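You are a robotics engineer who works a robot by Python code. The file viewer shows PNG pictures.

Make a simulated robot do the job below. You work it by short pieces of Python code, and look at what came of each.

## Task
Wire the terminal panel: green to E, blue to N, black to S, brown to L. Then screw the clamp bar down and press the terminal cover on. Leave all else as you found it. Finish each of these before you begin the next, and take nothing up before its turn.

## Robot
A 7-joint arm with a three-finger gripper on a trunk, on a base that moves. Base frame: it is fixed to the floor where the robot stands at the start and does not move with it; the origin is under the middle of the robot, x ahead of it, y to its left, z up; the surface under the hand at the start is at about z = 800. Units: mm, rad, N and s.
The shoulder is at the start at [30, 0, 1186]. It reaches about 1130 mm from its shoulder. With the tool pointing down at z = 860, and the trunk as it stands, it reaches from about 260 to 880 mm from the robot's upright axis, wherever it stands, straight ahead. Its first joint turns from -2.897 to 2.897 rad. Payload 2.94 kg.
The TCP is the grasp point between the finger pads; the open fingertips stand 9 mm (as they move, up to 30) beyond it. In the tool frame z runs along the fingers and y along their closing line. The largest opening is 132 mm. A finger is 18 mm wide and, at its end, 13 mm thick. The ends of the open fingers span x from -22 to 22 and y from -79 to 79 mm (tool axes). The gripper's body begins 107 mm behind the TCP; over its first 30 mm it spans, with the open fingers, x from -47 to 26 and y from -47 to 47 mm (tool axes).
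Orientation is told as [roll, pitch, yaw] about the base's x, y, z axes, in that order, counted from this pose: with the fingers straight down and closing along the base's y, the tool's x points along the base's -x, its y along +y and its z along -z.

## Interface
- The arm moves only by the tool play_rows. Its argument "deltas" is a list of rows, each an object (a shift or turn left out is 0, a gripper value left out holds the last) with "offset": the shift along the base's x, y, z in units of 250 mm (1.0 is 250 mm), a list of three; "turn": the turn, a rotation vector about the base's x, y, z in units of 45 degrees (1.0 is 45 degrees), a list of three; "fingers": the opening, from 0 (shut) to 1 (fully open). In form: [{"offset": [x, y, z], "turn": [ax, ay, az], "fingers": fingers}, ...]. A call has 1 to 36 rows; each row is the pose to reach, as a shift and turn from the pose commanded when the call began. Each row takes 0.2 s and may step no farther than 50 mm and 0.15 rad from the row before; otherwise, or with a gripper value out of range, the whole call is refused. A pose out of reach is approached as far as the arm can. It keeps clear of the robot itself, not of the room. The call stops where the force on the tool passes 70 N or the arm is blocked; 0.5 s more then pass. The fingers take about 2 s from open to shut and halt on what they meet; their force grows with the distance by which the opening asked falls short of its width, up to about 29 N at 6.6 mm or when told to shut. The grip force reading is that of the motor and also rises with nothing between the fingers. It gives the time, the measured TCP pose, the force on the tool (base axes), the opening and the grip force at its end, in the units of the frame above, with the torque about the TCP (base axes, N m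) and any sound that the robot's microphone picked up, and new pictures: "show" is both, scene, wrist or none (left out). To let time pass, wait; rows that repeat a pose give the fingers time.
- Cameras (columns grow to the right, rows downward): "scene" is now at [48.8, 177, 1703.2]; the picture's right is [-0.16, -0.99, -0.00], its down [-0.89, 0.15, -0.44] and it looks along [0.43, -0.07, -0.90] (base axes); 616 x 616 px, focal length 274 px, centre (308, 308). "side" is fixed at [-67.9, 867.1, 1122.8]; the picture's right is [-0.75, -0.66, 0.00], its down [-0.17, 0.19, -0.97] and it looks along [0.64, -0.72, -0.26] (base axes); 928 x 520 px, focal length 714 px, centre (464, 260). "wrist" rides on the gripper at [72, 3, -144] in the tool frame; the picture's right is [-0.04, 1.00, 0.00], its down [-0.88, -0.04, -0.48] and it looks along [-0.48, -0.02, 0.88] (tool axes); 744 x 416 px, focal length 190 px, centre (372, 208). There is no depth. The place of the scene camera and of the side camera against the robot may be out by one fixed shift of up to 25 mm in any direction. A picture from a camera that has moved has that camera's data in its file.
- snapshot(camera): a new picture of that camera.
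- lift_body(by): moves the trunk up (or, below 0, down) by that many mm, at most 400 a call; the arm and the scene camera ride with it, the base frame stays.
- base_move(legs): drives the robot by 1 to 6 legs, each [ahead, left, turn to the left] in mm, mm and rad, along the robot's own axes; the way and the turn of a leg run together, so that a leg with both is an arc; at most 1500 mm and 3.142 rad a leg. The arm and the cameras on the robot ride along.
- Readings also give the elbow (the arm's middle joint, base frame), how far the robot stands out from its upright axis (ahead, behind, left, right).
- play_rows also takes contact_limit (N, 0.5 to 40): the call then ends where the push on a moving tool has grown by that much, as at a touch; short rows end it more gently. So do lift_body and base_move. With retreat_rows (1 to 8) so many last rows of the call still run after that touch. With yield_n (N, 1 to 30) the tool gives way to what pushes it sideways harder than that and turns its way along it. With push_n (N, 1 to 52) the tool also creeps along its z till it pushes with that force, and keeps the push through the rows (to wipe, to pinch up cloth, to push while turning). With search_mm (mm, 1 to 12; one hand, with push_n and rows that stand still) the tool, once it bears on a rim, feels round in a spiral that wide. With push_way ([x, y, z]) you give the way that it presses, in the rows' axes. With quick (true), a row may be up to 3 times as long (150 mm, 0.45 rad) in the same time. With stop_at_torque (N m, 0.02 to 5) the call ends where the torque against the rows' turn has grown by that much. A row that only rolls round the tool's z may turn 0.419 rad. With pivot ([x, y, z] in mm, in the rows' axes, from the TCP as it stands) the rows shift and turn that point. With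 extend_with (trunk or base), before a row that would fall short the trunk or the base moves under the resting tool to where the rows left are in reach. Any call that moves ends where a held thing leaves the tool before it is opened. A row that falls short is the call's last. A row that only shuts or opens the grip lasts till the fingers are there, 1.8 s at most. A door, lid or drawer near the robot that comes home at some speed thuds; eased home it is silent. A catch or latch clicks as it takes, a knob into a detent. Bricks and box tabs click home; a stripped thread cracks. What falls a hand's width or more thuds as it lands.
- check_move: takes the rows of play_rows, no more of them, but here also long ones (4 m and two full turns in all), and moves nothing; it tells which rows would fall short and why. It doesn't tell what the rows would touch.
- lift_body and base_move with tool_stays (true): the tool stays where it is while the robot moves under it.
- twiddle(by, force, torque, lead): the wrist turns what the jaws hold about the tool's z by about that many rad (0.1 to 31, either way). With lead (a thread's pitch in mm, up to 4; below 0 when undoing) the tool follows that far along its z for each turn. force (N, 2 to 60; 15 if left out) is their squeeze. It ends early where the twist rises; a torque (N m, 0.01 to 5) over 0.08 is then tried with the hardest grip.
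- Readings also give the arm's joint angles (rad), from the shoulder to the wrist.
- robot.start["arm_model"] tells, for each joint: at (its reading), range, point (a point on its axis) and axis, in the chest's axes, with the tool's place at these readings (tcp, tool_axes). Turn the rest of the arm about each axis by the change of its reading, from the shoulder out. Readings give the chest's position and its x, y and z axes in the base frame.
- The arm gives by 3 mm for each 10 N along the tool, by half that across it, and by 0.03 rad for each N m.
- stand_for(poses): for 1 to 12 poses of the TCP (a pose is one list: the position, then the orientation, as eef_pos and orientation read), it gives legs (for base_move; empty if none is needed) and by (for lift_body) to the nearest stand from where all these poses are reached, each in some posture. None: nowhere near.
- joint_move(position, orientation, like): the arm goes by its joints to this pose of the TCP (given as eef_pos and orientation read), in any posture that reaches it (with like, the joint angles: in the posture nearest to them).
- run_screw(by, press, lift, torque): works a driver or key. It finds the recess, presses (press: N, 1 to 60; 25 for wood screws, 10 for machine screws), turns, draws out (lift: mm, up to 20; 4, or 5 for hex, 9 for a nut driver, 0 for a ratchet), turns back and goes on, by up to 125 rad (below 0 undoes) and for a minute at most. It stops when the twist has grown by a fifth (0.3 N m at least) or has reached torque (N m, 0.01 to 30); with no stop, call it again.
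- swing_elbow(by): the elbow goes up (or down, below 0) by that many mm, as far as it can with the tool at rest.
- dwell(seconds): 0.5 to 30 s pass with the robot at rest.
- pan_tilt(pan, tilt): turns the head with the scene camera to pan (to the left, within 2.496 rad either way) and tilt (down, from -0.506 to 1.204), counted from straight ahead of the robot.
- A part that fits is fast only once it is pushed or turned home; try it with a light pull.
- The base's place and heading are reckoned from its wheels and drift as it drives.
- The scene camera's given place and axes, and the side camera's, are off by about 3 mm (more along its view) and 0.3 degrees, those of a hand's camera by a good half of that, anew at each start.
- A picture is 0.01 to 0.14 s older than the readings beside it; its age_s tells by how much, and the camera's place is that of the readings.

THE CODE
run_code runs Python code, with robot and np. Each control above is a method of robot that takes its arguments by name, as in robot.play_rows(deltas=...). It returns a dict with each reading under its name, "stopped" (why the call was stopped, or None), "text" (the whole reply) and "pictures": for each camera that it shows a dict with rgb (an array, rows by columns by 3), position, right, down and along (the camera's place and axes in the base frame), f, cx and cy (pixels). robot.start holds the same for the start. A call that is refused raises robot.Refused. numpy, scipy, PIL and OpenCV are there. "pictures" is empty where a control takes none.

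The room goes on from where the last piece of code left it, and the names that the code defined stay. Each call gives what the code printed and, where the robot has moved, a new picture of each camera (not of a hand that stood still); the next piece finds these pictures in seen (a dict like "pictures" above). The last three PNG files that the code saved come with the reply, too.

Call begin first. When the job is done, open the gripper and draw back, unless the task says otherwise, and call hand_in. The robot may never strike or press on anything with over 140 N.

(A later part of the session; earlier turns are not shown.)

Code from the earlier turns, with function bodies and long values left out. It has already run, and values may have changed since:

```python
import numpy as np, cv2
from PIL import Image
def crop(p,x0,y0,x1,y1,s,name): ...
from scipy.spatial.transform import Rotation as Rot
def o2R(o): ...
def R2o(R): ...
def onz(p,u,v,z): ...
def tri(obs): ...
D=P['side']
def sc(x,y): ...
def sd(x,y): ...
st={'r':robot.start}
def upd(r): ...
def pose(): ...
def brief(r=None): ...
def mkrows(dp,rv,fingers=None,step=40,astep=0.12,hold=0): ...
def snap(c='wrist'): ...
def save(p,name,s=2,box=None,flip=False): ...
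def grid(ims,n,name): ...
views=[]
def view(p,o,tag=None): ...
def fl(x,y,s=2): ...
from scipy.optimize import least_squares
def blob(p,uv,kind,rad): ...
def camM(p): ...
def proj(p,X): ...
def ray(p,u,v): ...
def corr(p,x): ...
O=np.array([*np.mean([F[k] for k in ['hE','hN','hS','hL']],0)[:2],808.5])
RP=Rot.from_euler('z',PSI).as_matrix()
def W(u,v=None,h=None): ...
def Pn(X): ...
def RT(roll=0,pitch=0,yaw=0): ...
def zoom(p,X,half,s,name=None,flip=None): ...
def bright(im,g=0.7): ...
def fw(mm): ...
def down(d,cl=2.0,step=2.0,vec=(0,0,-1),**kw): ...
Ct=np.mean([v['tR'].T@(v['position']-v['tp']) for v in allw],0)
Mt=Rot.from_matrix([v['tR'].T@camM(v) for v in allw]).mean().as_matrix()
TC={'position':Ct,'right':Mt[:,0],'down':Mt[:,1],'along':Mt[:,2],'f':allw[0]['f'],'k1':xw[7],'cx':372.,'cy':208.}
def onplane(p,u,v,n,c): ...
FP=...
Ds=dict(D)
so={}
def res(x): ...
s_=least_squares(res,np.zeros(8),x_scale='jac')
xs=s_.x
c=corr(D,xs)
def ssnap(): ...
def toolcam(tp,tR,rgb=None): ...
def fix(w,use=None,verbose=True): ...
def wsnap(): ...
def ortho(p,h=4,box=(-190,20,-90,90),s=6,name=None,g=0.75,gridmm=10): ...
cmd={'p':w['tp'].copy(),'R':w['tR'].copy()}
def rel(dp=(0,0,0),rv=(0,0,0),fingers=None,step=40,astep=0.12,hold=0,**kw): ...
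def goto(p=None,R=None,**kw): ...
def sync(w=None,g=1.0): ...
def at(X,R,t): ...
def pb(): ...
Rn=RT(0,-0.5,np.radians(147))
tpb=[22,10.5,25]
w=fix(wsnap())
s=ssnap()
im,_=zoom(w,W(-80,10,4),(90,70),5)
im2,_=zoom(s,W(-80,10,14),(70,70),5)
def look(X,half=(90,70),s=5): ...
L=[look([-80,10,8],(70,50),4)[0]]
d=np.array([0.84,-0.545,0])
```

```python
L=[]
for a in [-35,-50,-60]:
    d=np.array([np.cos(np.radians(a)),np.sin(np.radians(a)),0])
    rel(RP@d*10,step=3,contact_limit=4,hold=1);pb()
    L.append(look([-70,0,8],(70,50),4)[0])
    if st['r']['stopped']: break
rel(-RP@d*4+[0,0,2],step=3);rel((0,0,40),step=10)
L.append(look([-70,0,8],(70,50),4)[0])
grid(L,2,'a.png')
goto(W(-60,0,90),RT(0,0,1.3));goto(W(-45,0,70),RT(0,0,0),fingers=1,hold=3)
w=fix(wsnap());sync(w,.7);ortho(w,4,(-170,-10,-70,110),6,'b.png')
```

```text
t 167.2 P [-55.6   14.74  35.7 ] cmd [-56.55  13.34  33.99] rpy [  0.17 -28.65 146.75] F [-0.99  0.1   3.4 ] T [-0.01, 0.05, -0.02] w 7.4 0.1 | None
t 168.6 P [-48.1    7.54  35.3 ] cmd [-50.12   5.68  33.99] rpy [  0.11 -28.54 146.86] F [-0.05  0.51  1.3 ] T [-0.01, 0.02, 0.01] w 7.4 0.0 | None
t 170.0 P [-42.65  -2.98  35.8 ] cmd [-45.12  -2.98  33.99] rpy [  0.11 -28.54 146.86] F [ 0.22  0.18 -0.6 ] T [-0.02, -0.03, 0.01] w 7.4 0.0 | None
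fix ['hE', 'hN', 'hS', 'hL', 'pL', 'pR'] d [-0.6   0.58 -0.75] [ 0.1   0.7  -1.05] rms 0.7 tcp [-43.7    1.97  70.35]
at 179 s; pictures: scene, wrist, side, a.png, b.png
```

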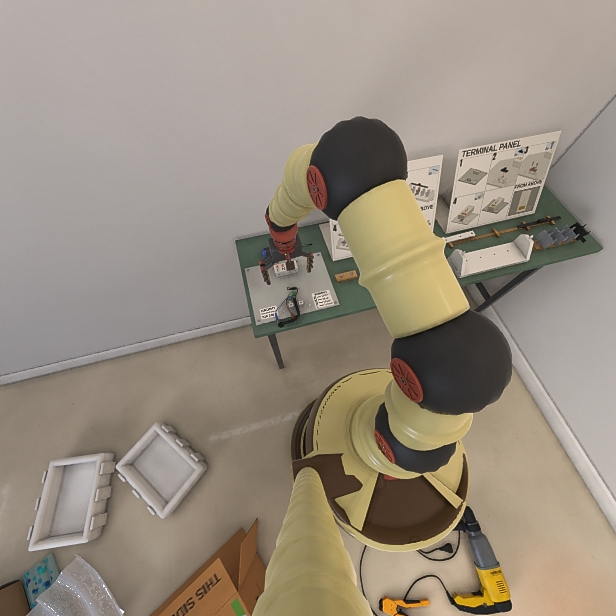

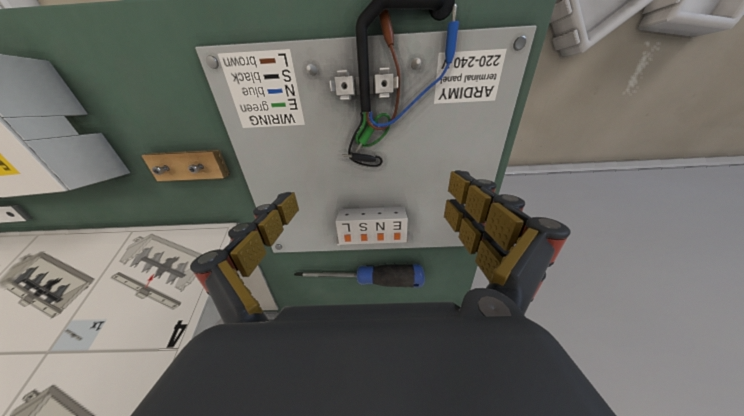

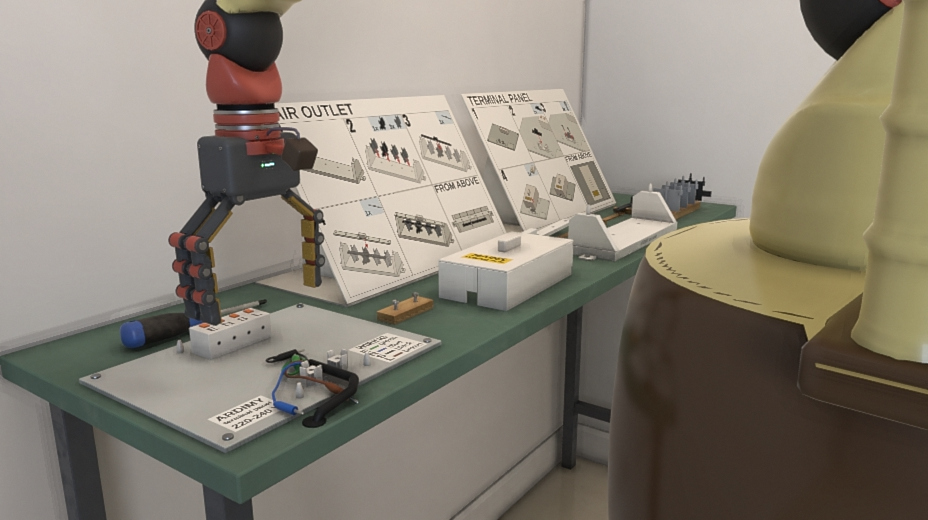

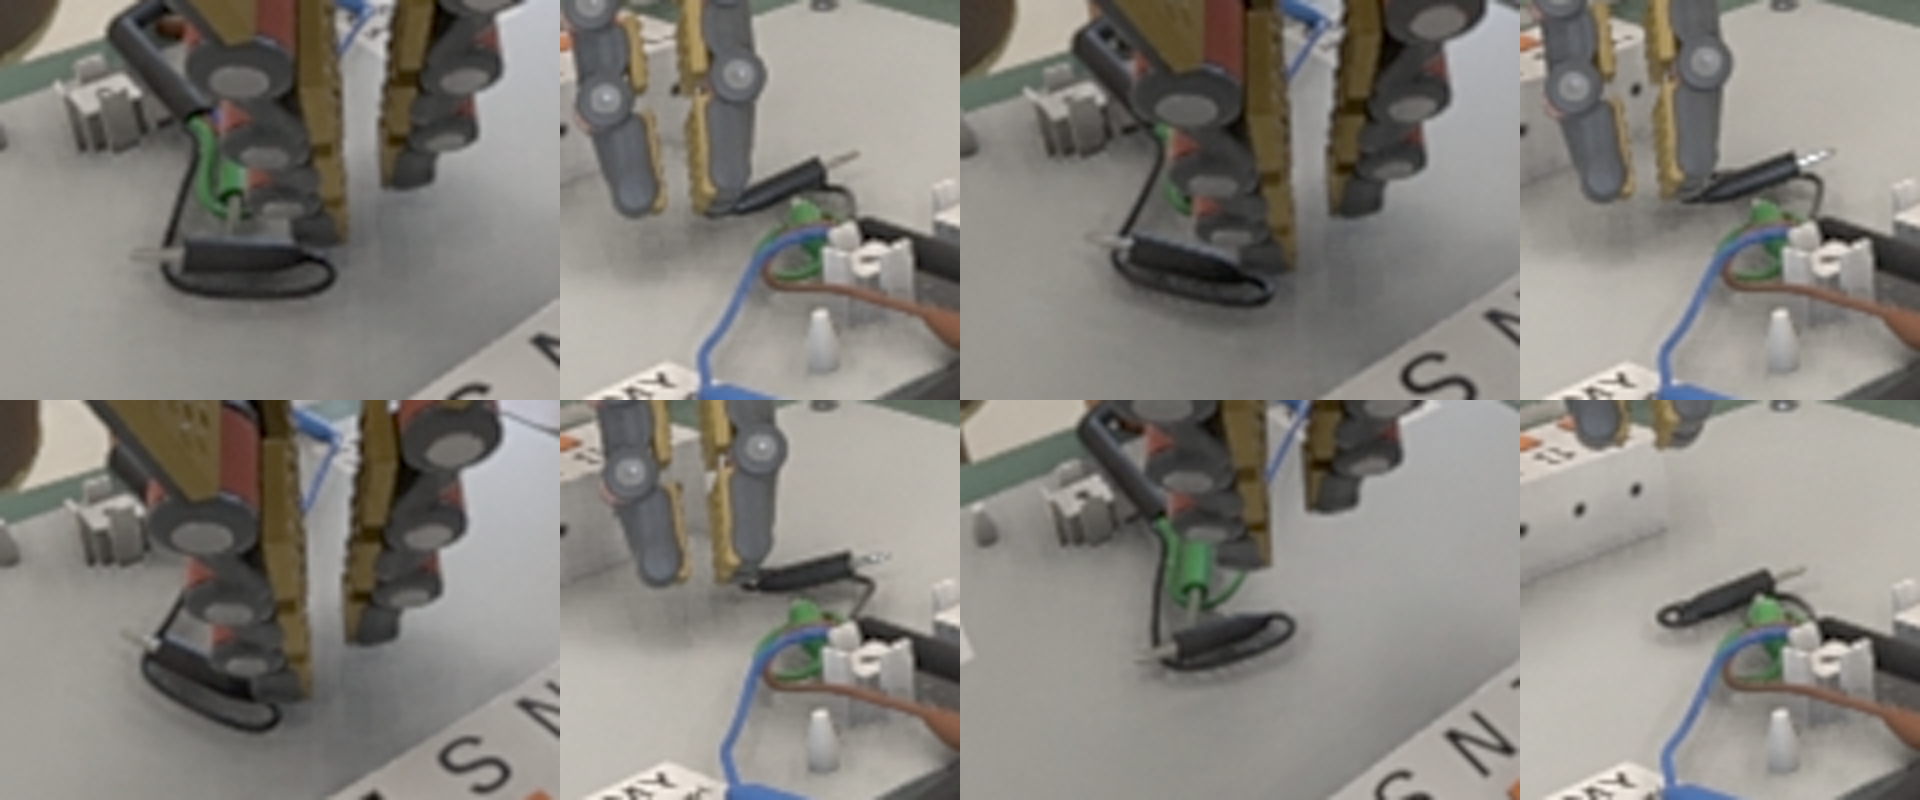

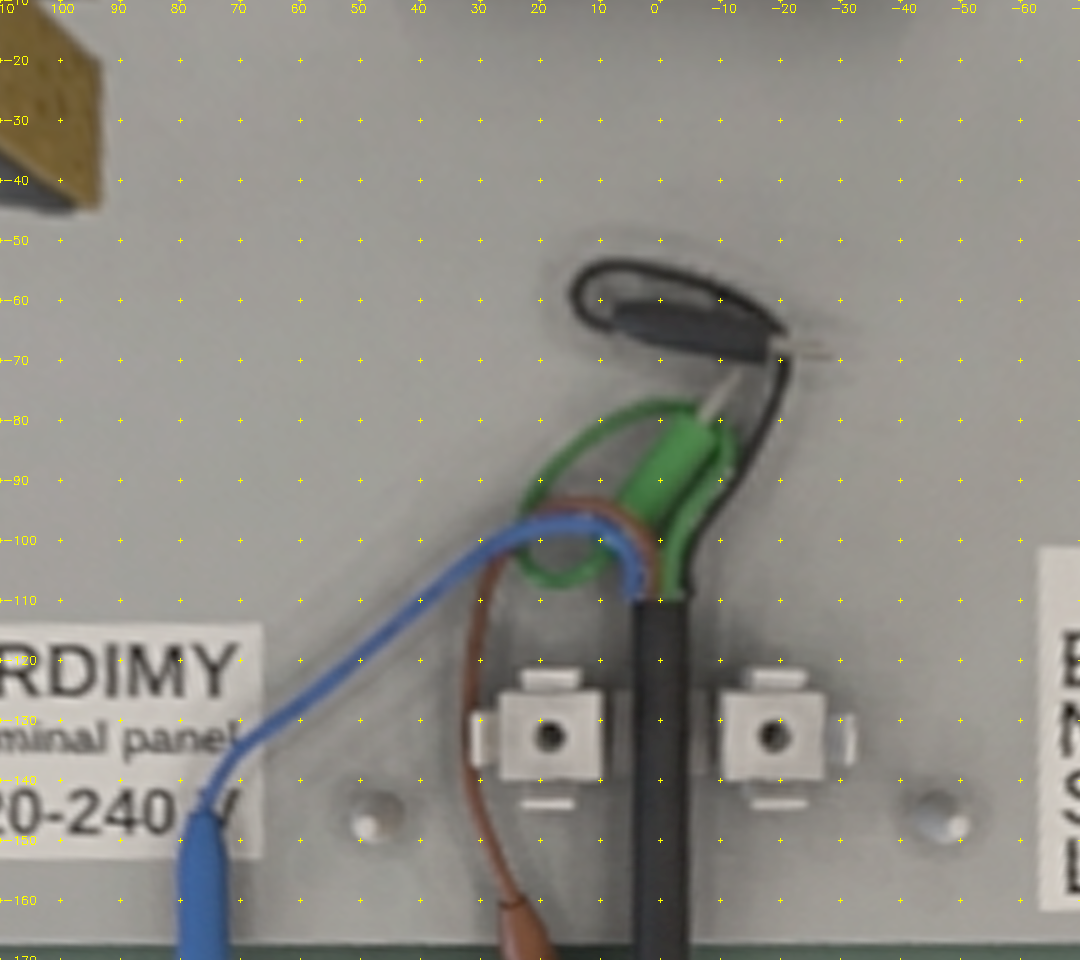

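```python
ga=np.radians(-33);gd=np.array([np.cos(ga),np.sin(ga),0]);gfront=np.array([-81.5,-7,0])
Rg=RT(0,0,ga);gc=gfront-14.5*gd
goto(at(gc+[0,0,30],Rg,[0,0,25.7]),Rg,fingers=fw(13),hold=6);pb()
w=fix(wsnap());sync(w,.7)
goto(at(gc+[0,0,18],Rg,[0,0,25.7]),Rg,step=4,hold=3,contact_limit=3);pb()
def drawtool(w,pts,im,back,col=(255,0,0)):
    p,u0,v0=back(0,0);_,u1,v1=back(1,1)
    for X in pts:
        u,v=proj(w,X);cv2.drawMarker(im,(int(round((u-u0)/(u1-u0))),int(round((v-v0)/(v1-v0)))),col,cv2.MARKER_CROSS,7,1)
w=fix(wsnap());im,bk=zoom(w,W(gc+[0,0,4]),(60,60),8);im=bright(im)
drawtool(w,[w['tp']+w['tR']@[x,y,0]*1-[0,0,(w['tp'][2]-O[2]-4)] for x in(-22,-9,0,9,22) for y in(-6.5,0,6.5)],im,bk)
s=ssnap();im2,_=zoom(s,W(gc+[0,0,10]),(45,60),8);Image.fromarray(np.hstack([im,im2])).save('a.png')
```

```text
t 184.8 P [-95.17   1.44  56.9 ] cmd [-93.66   0.9   55.7 ] rpy [ -0.11  -0.29 -33.18] F [-0.01  0.21 -0.25] T [0.04, 0.0, -0.02] w 12.5 0.0 | None
fix ['hE', 'pL', 'pR'] d [-0.7  -0.08 -0.67] [-0.34  1.    1.58] rms 0.55 tcp [-95.87   1.36  56.23]
t 186.6 P [-91.45   1.46  43.1 ] cmd [-93.66   0.9   43.7 ] rpy [  0.23  -0.06 -33.18] F [-0.4   0.15 -0.11] T [0.0, 0.0, 0.04] w 12.5 0.2 | None
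fix ['hE', 'pL', 'pR'] d [-0.22 -0.02  0.06] [-0.19  0.63  1.45] rms 0.61 tcp [-91.67   1.44  43.16]
at 187 s; pictures: scene, wrist, side, a.png
```

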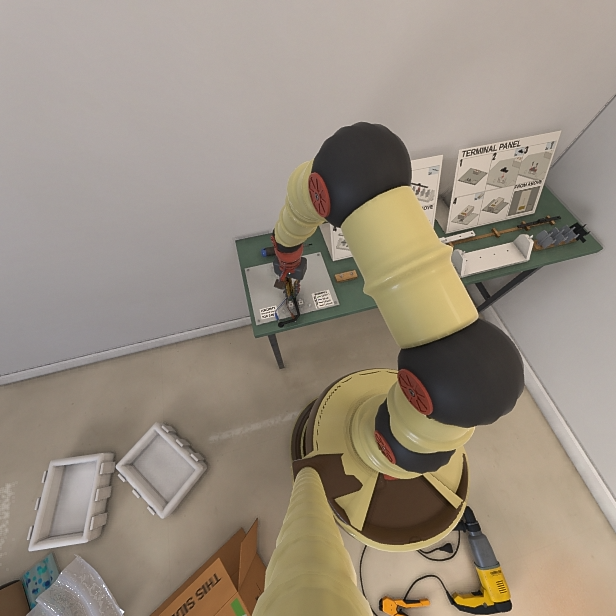

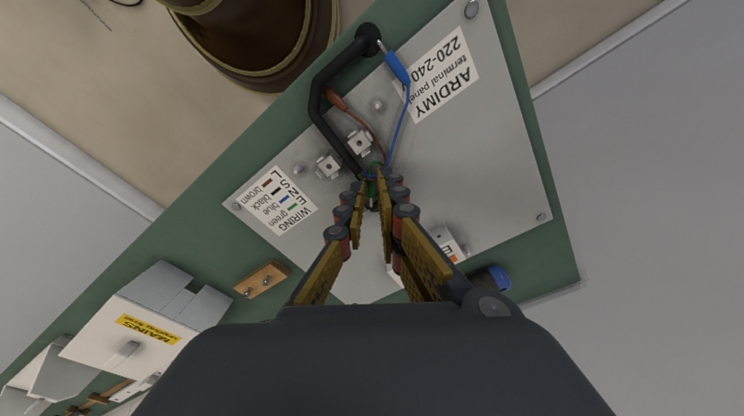

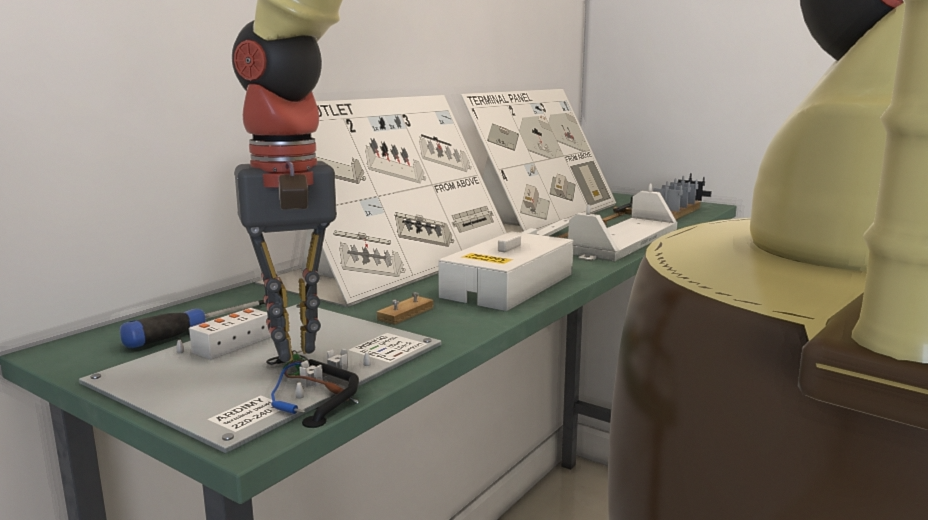

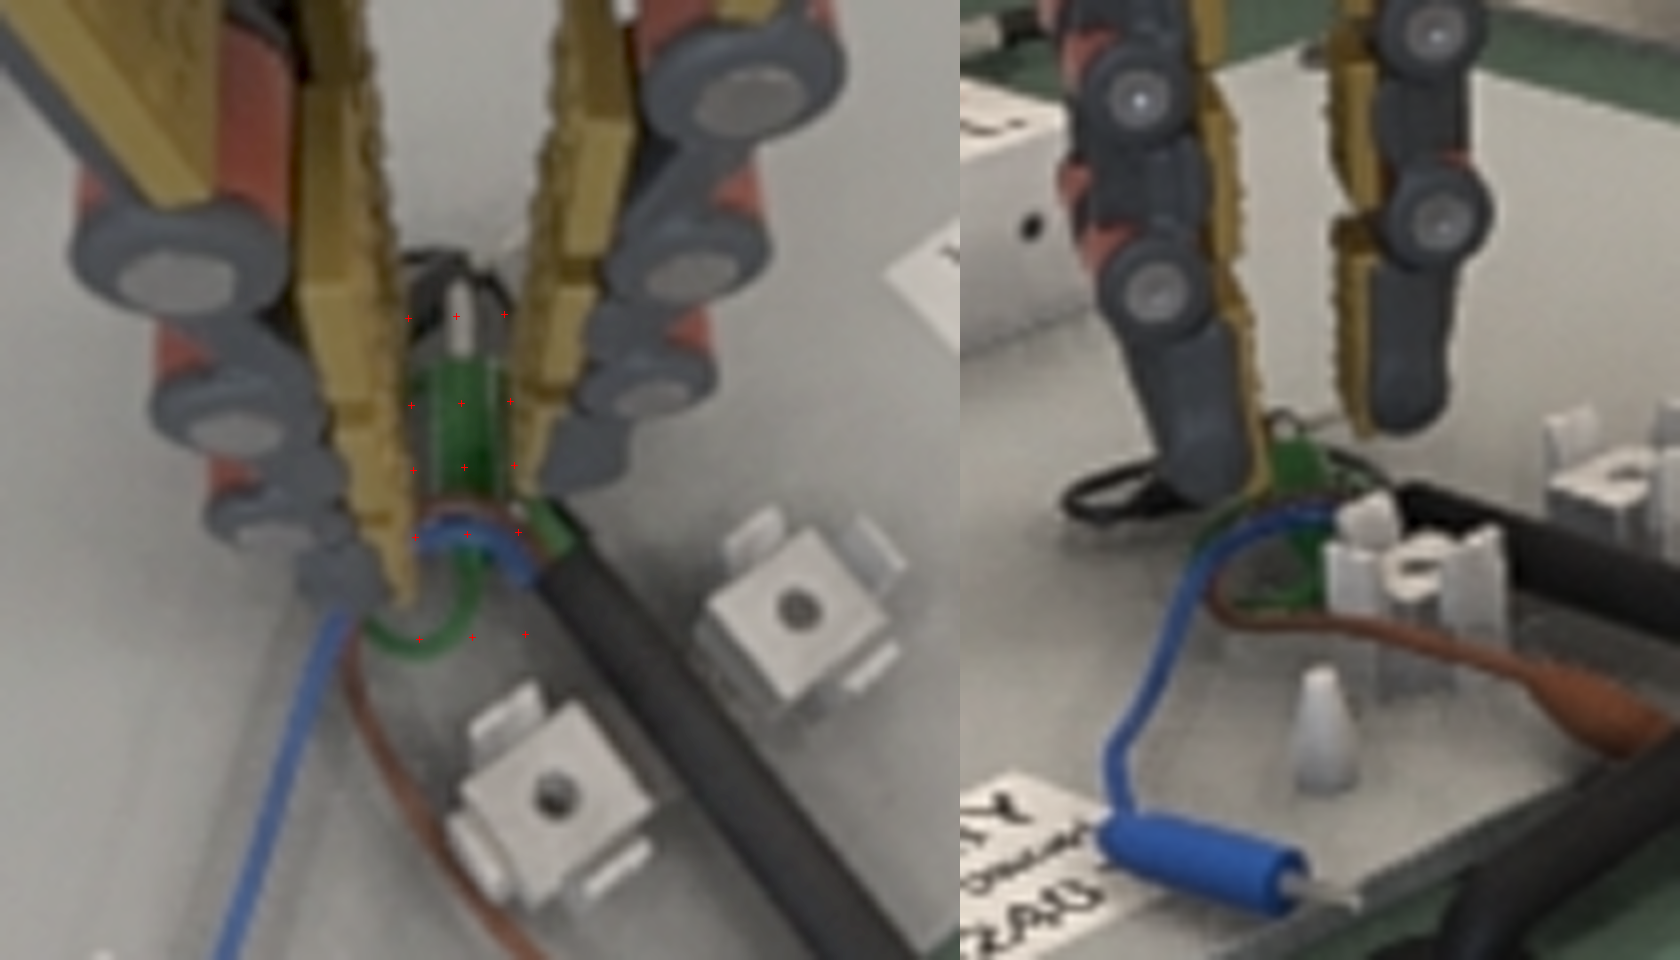

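```python
L=[]
for h in [10,5,1.5]:
    goto(at(gc+[0,0,h],Rg,[0,0,25.7]),Rg,step=2,hold=3,contact_limit=3);pb()
    L.append(look(gc+[0,0,6],(45,45),6)[0])
    if st['r']['stopped']: break
grid(L,1,'a.png')
```

```text
t 192.0 P [-92.67   1.39  35.7 ] cmd [-93.66   0.9   35.7 ] rpy [  0.23  -0.06 -33.18] F [ 0.4   0.02 -0.48] T [0.01, -0.02, -0.01] w 12.5 0.0 | None
t 193.2 P [-92.84   1.61  35.4 ] cmd [-92.84   1.61  35.4 ] rpy [  0.23  -0.06 -33.18] F [-0.49  0.15  0.3 ] T [0.0, 0.03, 0.02] w 12.5 0.1 | stopped in row 2: the force on the tool changed by as much as was aske
at 193 s; pictures: scene, wrist, side, a.png
```

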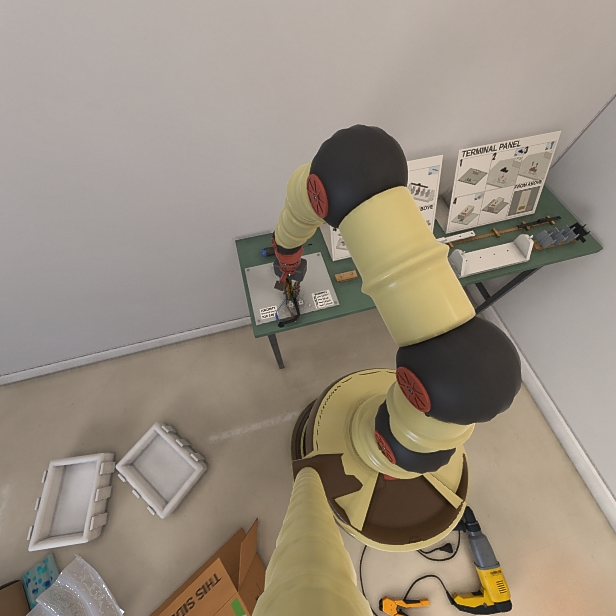

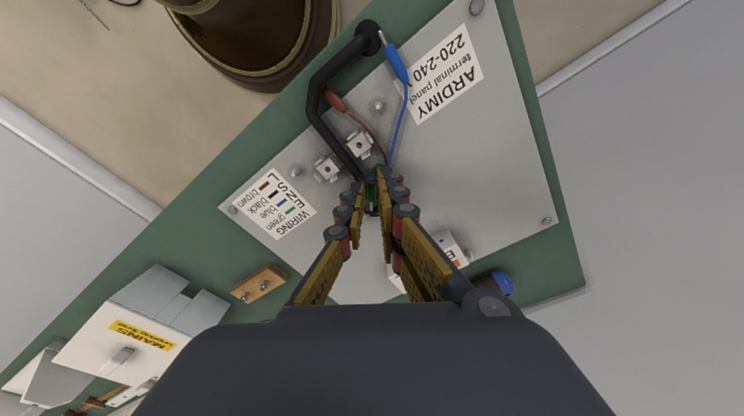

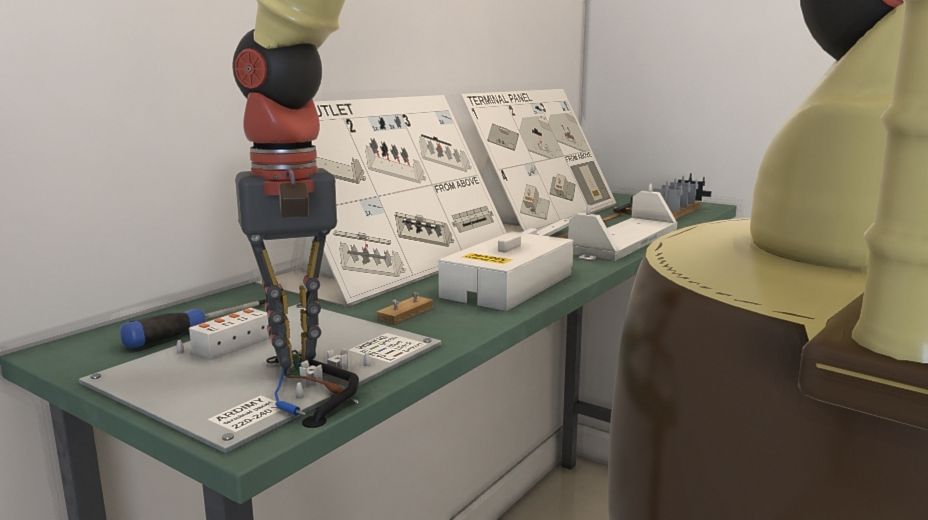

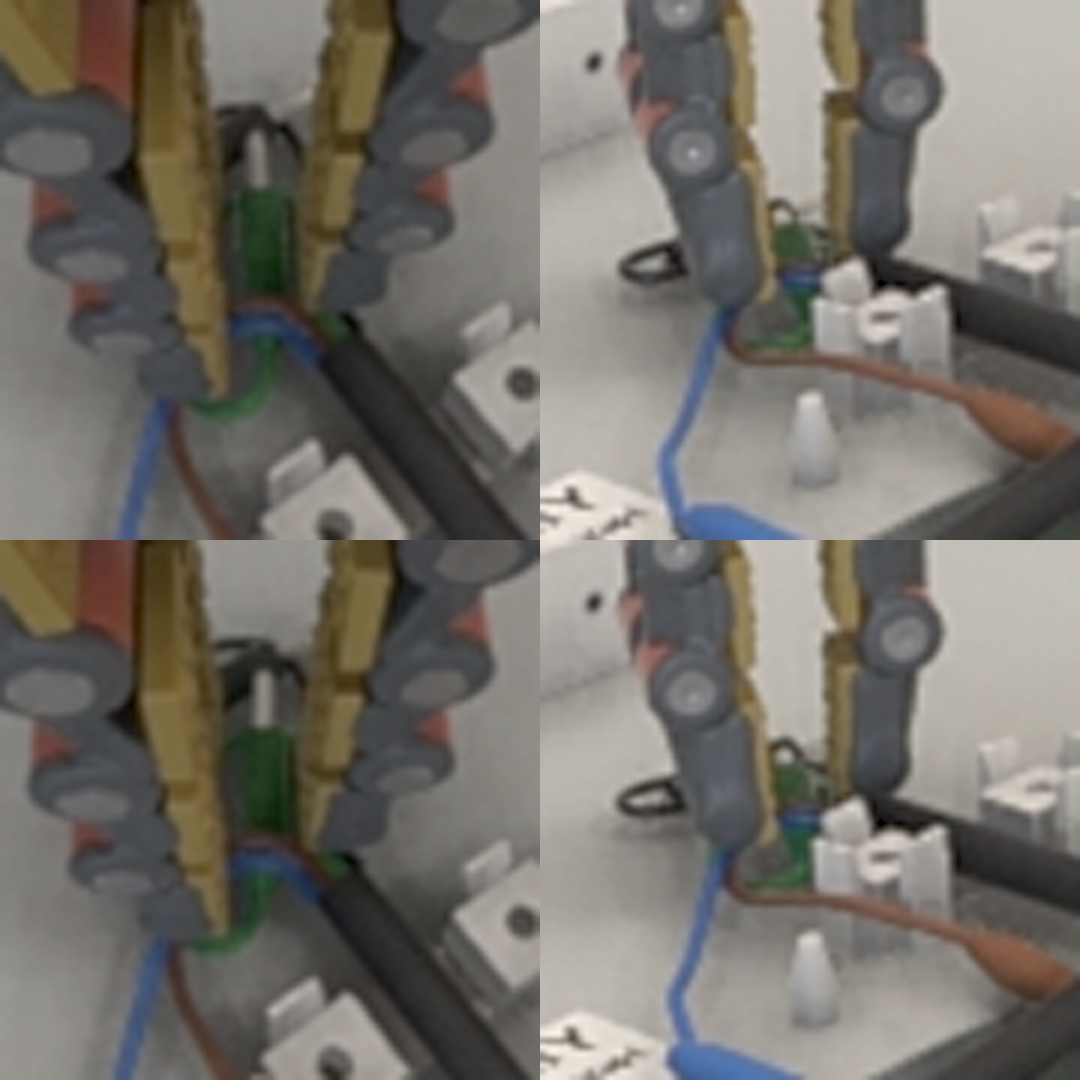

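```python
def ft(n=5):
    Fs=[];Ts=[]
    for i in range(n):
        r=upd(robot.dwell(seconds=0.5));Fs.append(r['mean force']);Ts.append(r['torque'])
    return np.mean(Fs,0),np.mean(Ts,0)
F0_,T0_=ft()
L=[]
for i in range(4):
    rel((0,0,-1.2),hold=2);Fm,Tm=ft();R=pose()[1]
    print(Pn(pose()[0]),'Ftool',R.T@(Fm-F0_),'Ttool',R.T@(Tm-T0_)*1000)
    L.append(look(gc+[0,0,6],(35,35),6)[0])
    if Fm[2]>7: break
grid(L,2,'a.png')
rel((0,0,6),step=2)
```

```text
[-92.84   1.61  35.2 ] Ftool [ 0.89 -0.56 -2.92] Ttool [49.67 39.61 14.13]
[-91.62   0.78  36.6 ] Ftool [ 3.17 -1.34 -5.95] Ttool [122.81 150.25  26.79]
[-92.07   0.32  36.4 ] Ftool [ 2.77 -0.56 -7.68] Ttool [101.42 156.75  31.03]
at 212 s; pictures: scene, wrist, side, a.png
```

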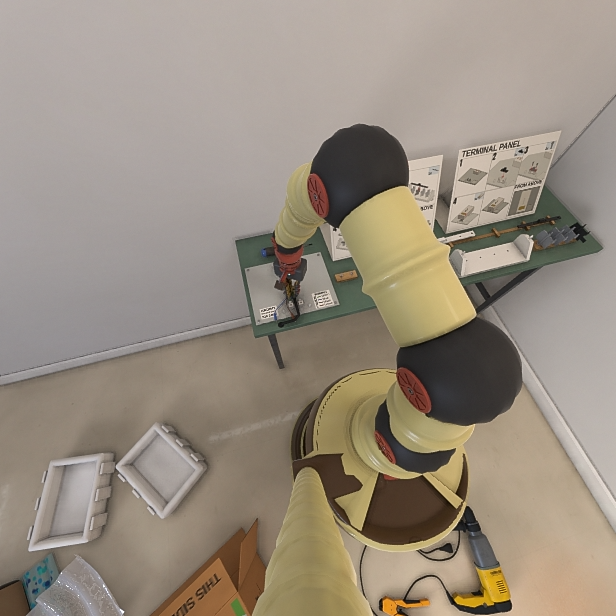

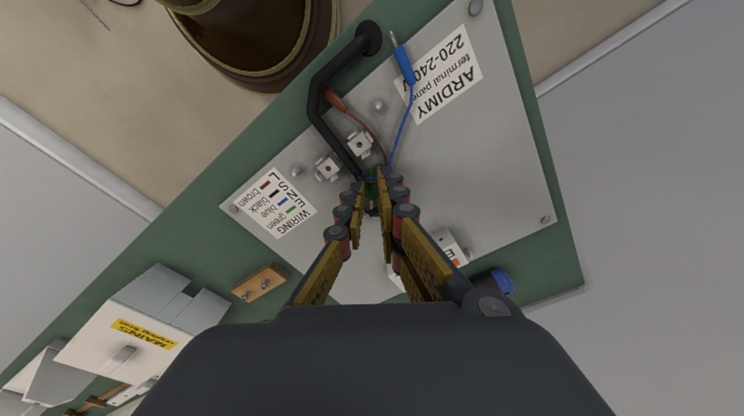

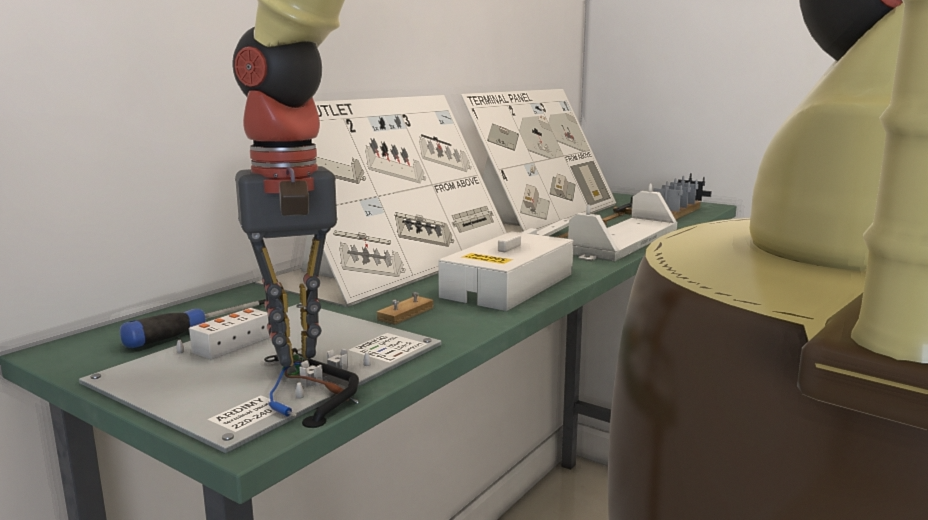

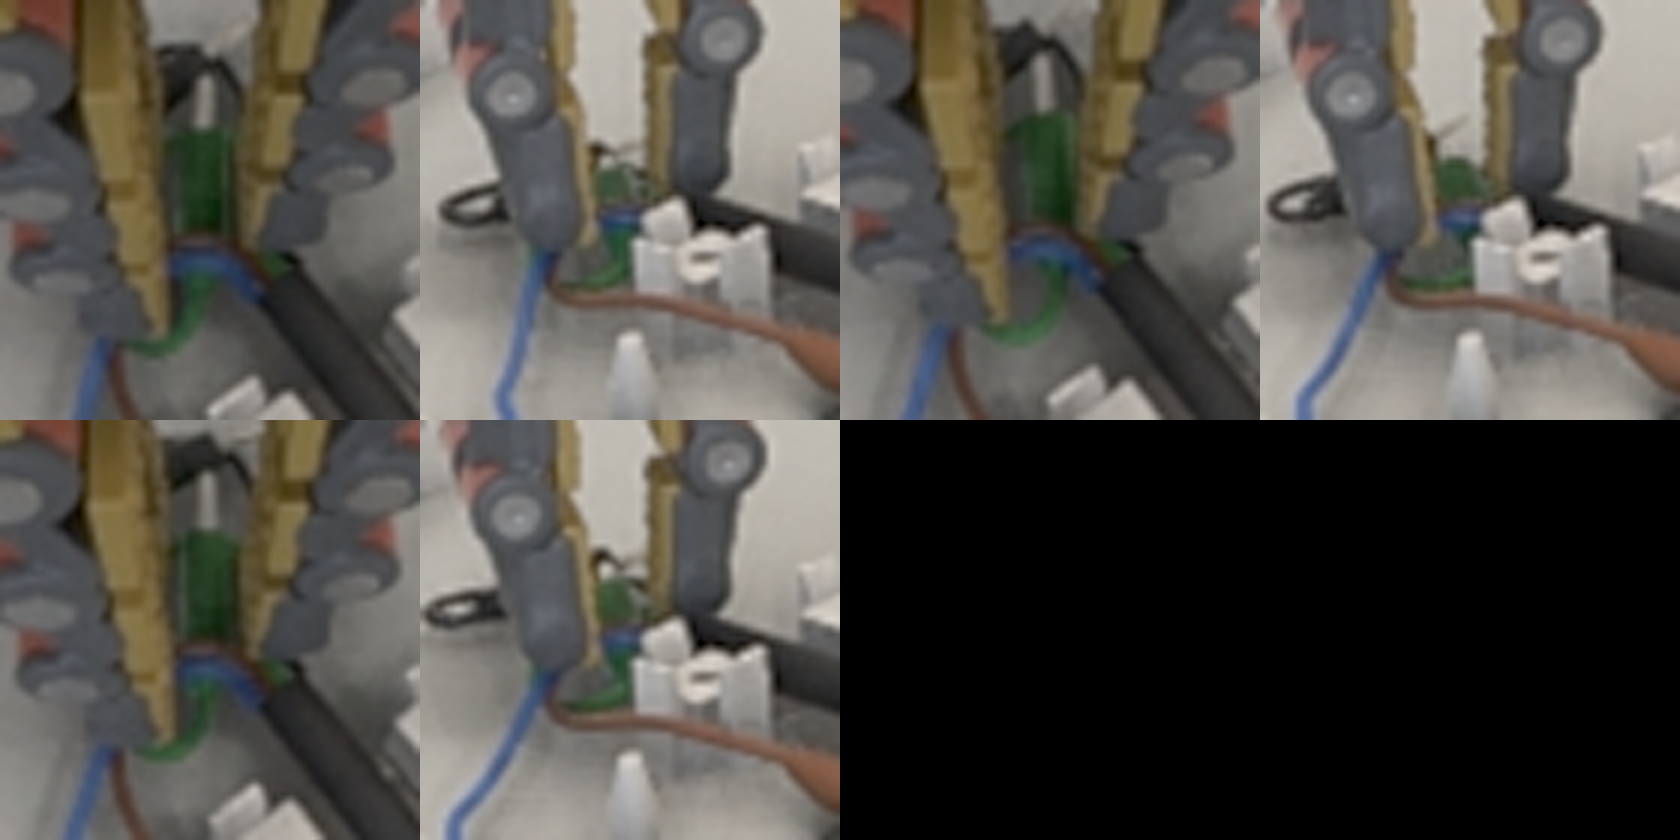

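```python
rel((0,0,8),step=4)
fc=[-22,0,25.7]
R1=RT(0,0.36,ga)
goto(at(gfront+4*gd+[0,0,14],R1,fc),R1,step=5,astep=0.06,hold=2);pb()
goto(at(gfront+4*gd+[0,0,2.5],R1,fc),R1,step=2,contact_limit=3,hold=2);pb()
L=[look(gc+[8,0,6],(45,45),5)[0]]
if not st['r']['stopped']:
    goto(at(gfront+15*gd+[0,0,2.5],R1,fc),R1,step=2,contact_limit=3,hold=2);pb()
    L.append(look(gc+[8,0,6],(45,45),5)[0])
if not st['r']['stopped']:
    for pt in [0.18,0]:
        R1=RT(0,pt,ga)
        goto(at(gfront+15*gd+[0,0,2],R1,fc),R1,step=2,astep=0.03,contact_limit=3,hold=2);pb()
        L.append(look(gc+[8,0,6],(45,45),5)[0])
        if st['r']['stopped']: break
grid(L,2,'a.png')
```

```text
t 218.7 P [-85.59  -4.07  45.7 ] cmd [-87.82  -2.9   45.8 ] rpy [  0.11  20.51 -32.66] F [-0.18  0.09  0.17] T [0.0, 0.0, 0.03] w 12.5 0.0 | None
t 220.2 P [-86.07  -3.82  38.4 ] cmd [-86.07  -3.82  38.4 ] rpy [  0.11  20.51 -32.66] F [-0.25  0.53  0.5 ] T [-0.01, 0.0, -0.04] w 12.5 0.1 | stopped in row 5: the force on the tool changed by as much as was aske
at 220 s; pictures: scene, wrist, side, a.png
```

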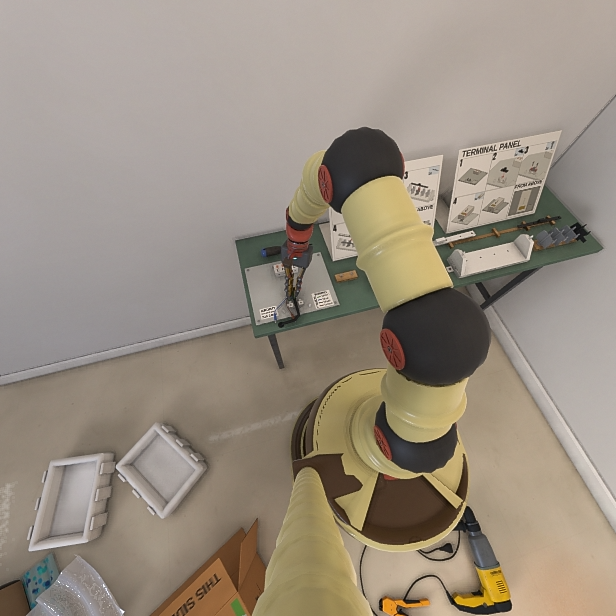

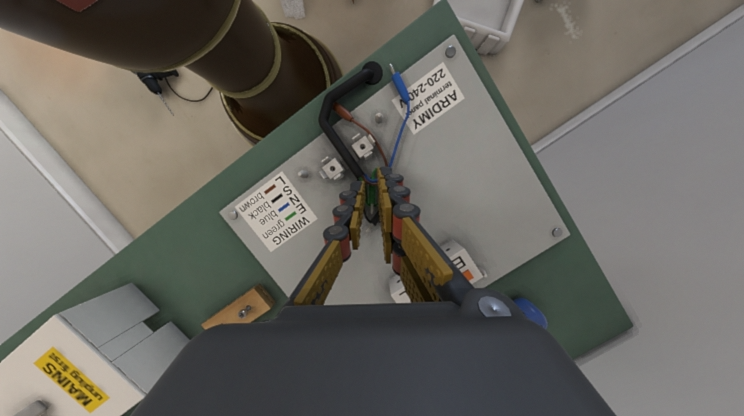

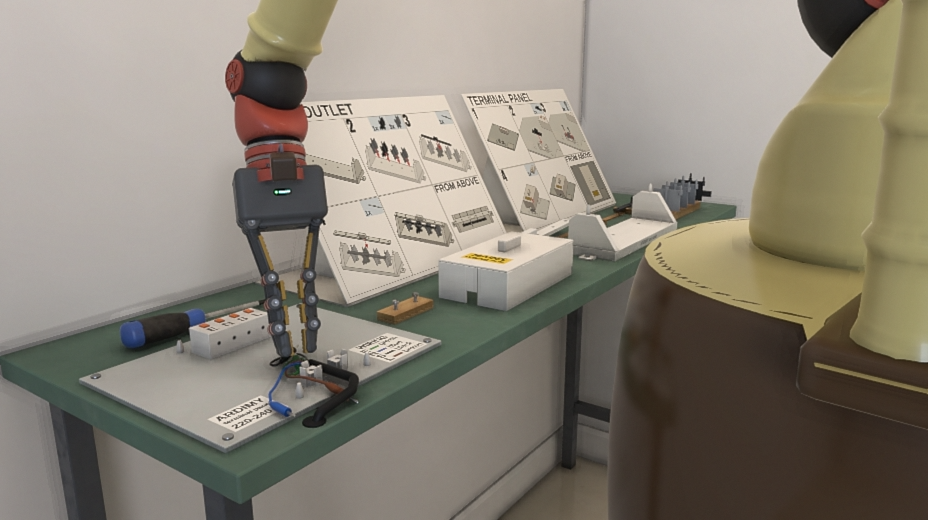

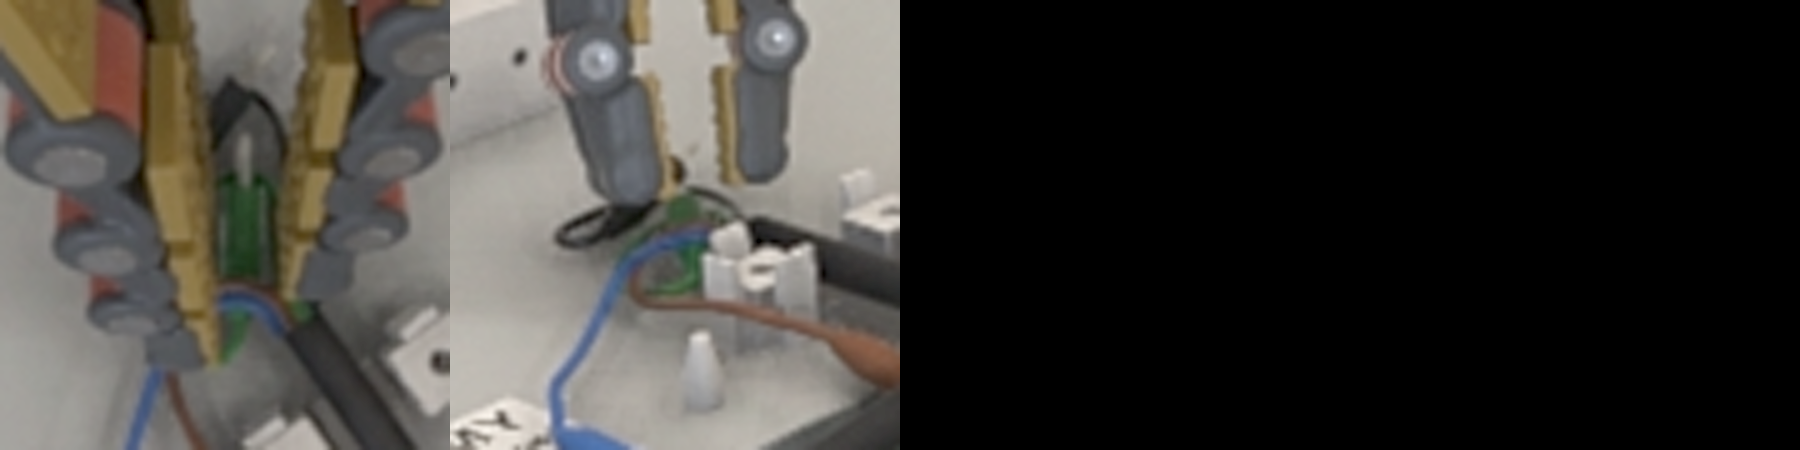

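```python
rel((0,0,30),step=10)
goto(W(-30,0,55),RT(0,0,0),fingers=1,hold=3)
w=fix(wsnap());ortho(w,4,(-150,-40,-50,60),9,'b.png')
```

```text
fix ['hE', 'hN', 'hS', 'hL', 'pL', 'pR'] d [-0.94  0.76  0.15] [0.35 0.71 0.17] rms 0.69 tcp [-29.5   -0.16  56.45]
at 227 s; pictures: scene, wrist, side, b.png
```

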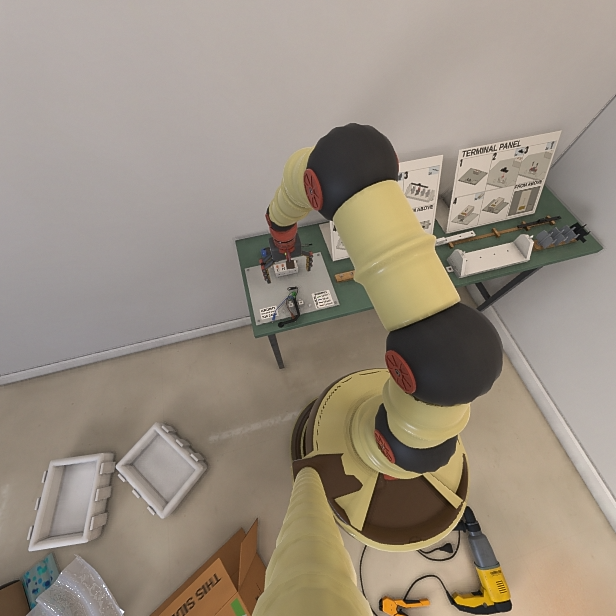

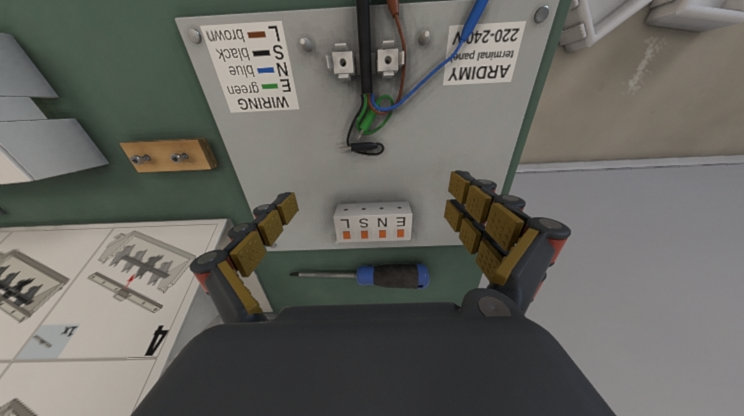

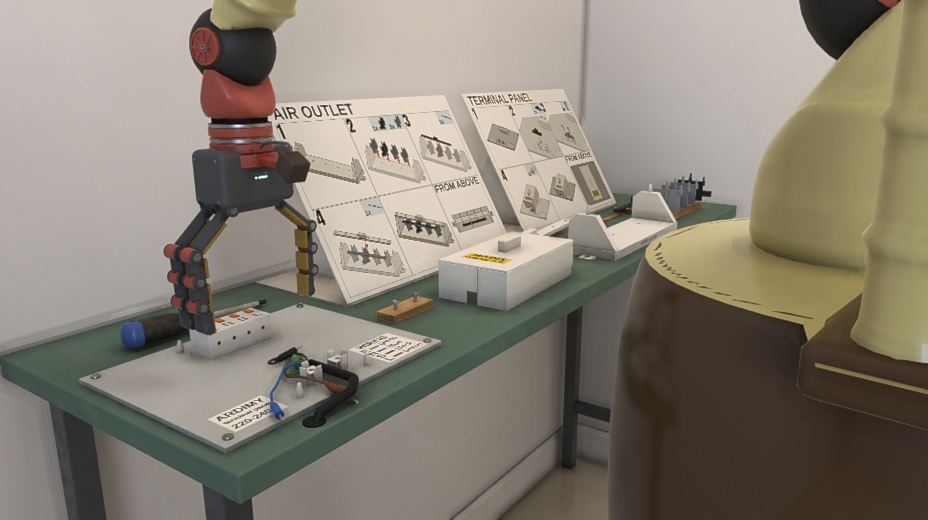

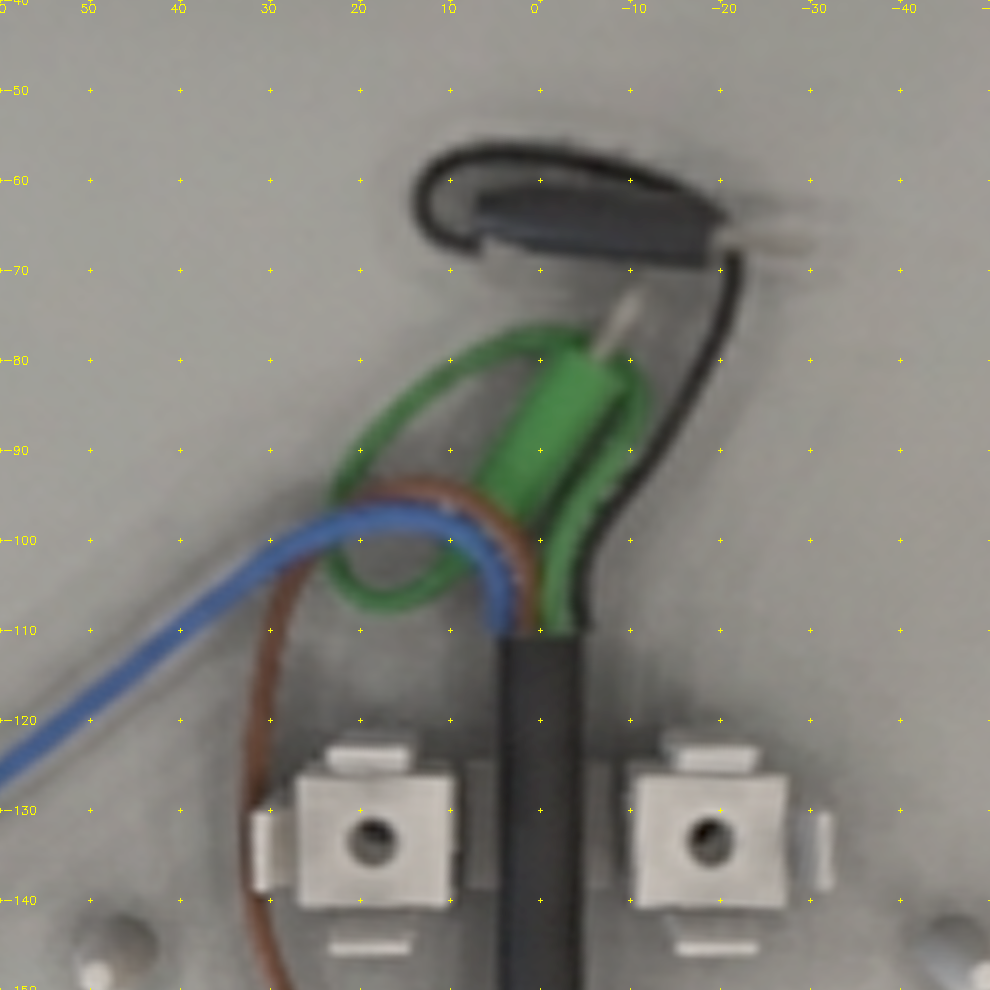

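```python
rel((0,0,35),fingers=fw(8))
goto(W(-70,20,90),RT(0,0,1.3))
goto(W(-70,20,90),RT(0,0,np.radians(155)))
Rn=RT(0,-0.5,np.radians(155))
goto(at([-77,10,20],Rn,tpb),Rn,hold=2);pb()
goto(at([-77,10,1.5],Rn,tpb),Rn,step=3,contact_limit=3,hold=2);pb()
L=[look([-60,0,8],(70,50),4)[0]]
for q in [(-58,4),(-42,-4),(-36,-20),(-38,-36)]:
    if st['r']['stopped']: break
    goto(at([*q,1.5],Rn,tpb),Rn,step=3,contact_limit=4,hold=1);pb()
    L.append(look([-50,-10,8],(70,50),4)[0])
rel((0,0,35),step=7)
L.append(look([-50,-10,8],(70,50),4)[0])
grid(L,2,'a.png')
goto(W(-60,0,90),RT(0,0,1.3));goto(W(-30,0,60),RT(0,0,0),fingers=1,hold=3)
w=fix(wsnap());ortho(w,4,(-150,-10,-80,60),7,'b.png');None
```

```text
t 239.6 P [-80.98  24.91  53.3 ] cmd [-79.2   22.61  52.49] rpy [  0.17 -28.82 154.94] F [0.3  0.34 0.23] T [-0.01, -0.01, 0.0] w 9.0 0.0 | None
t 241.6 P [-80.21  23.62  36.  ] cmd [-79.2   22.61  33.99] rpy [  0.17 -28.76 154.77] F [0.04 0.09 0.03] T [-0.01, 0.02, 0.03] w 9.0 0.1 | None
t 243.5 P [-59.8   14.88  34.8 ] cmd [-60.2   16.61  33.99] rpy [  0.17 -28.76 154.77] F [-0.42 -0.16 -1.  ] T [-0.04, 0.01, -0.01] w 9.0 0.1 | None
t 245.2 P [-45.83   8.11  35.6 ] cmd [-44.2    8.61  33.99] rpy [  0.17 -28.76 154.77] F [-0.34  0.64  0.2 ] T [0.01, 0.01, 0.02] w 9.0 0.1 | None
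t 247.2 P [-37.28  -8.46  35.2 ] cmd [-38.2   -7.39  33.99] rpy [  0.17 -28.76 154.77] F [-0.03 -0.3  -0.4 ] T [0.03, 0.04, 0.03] w 9.0 0.0 | None
t 249.3 P [-40.72 -25.2   35.4 ] cmd [-40.2  -23.39  33.99] rpy [  0.17 -28.76 154.77] F [ 0.67 -0.37 -0.9 ] T [-0.03, 0.0, 0.01] w 9.0 0.1 | None
fix ['hE', 'hN', 'hS', 'hL', 'pL', 'pR'] d [-0.73  0.63  0.3 ] [ 0.07  0.48 -0.71] rms 0.69 tcp [-31.81   0.68  61.8 ]
at 258 s; pictures: scene, wrist, side, a.png, b.png
```

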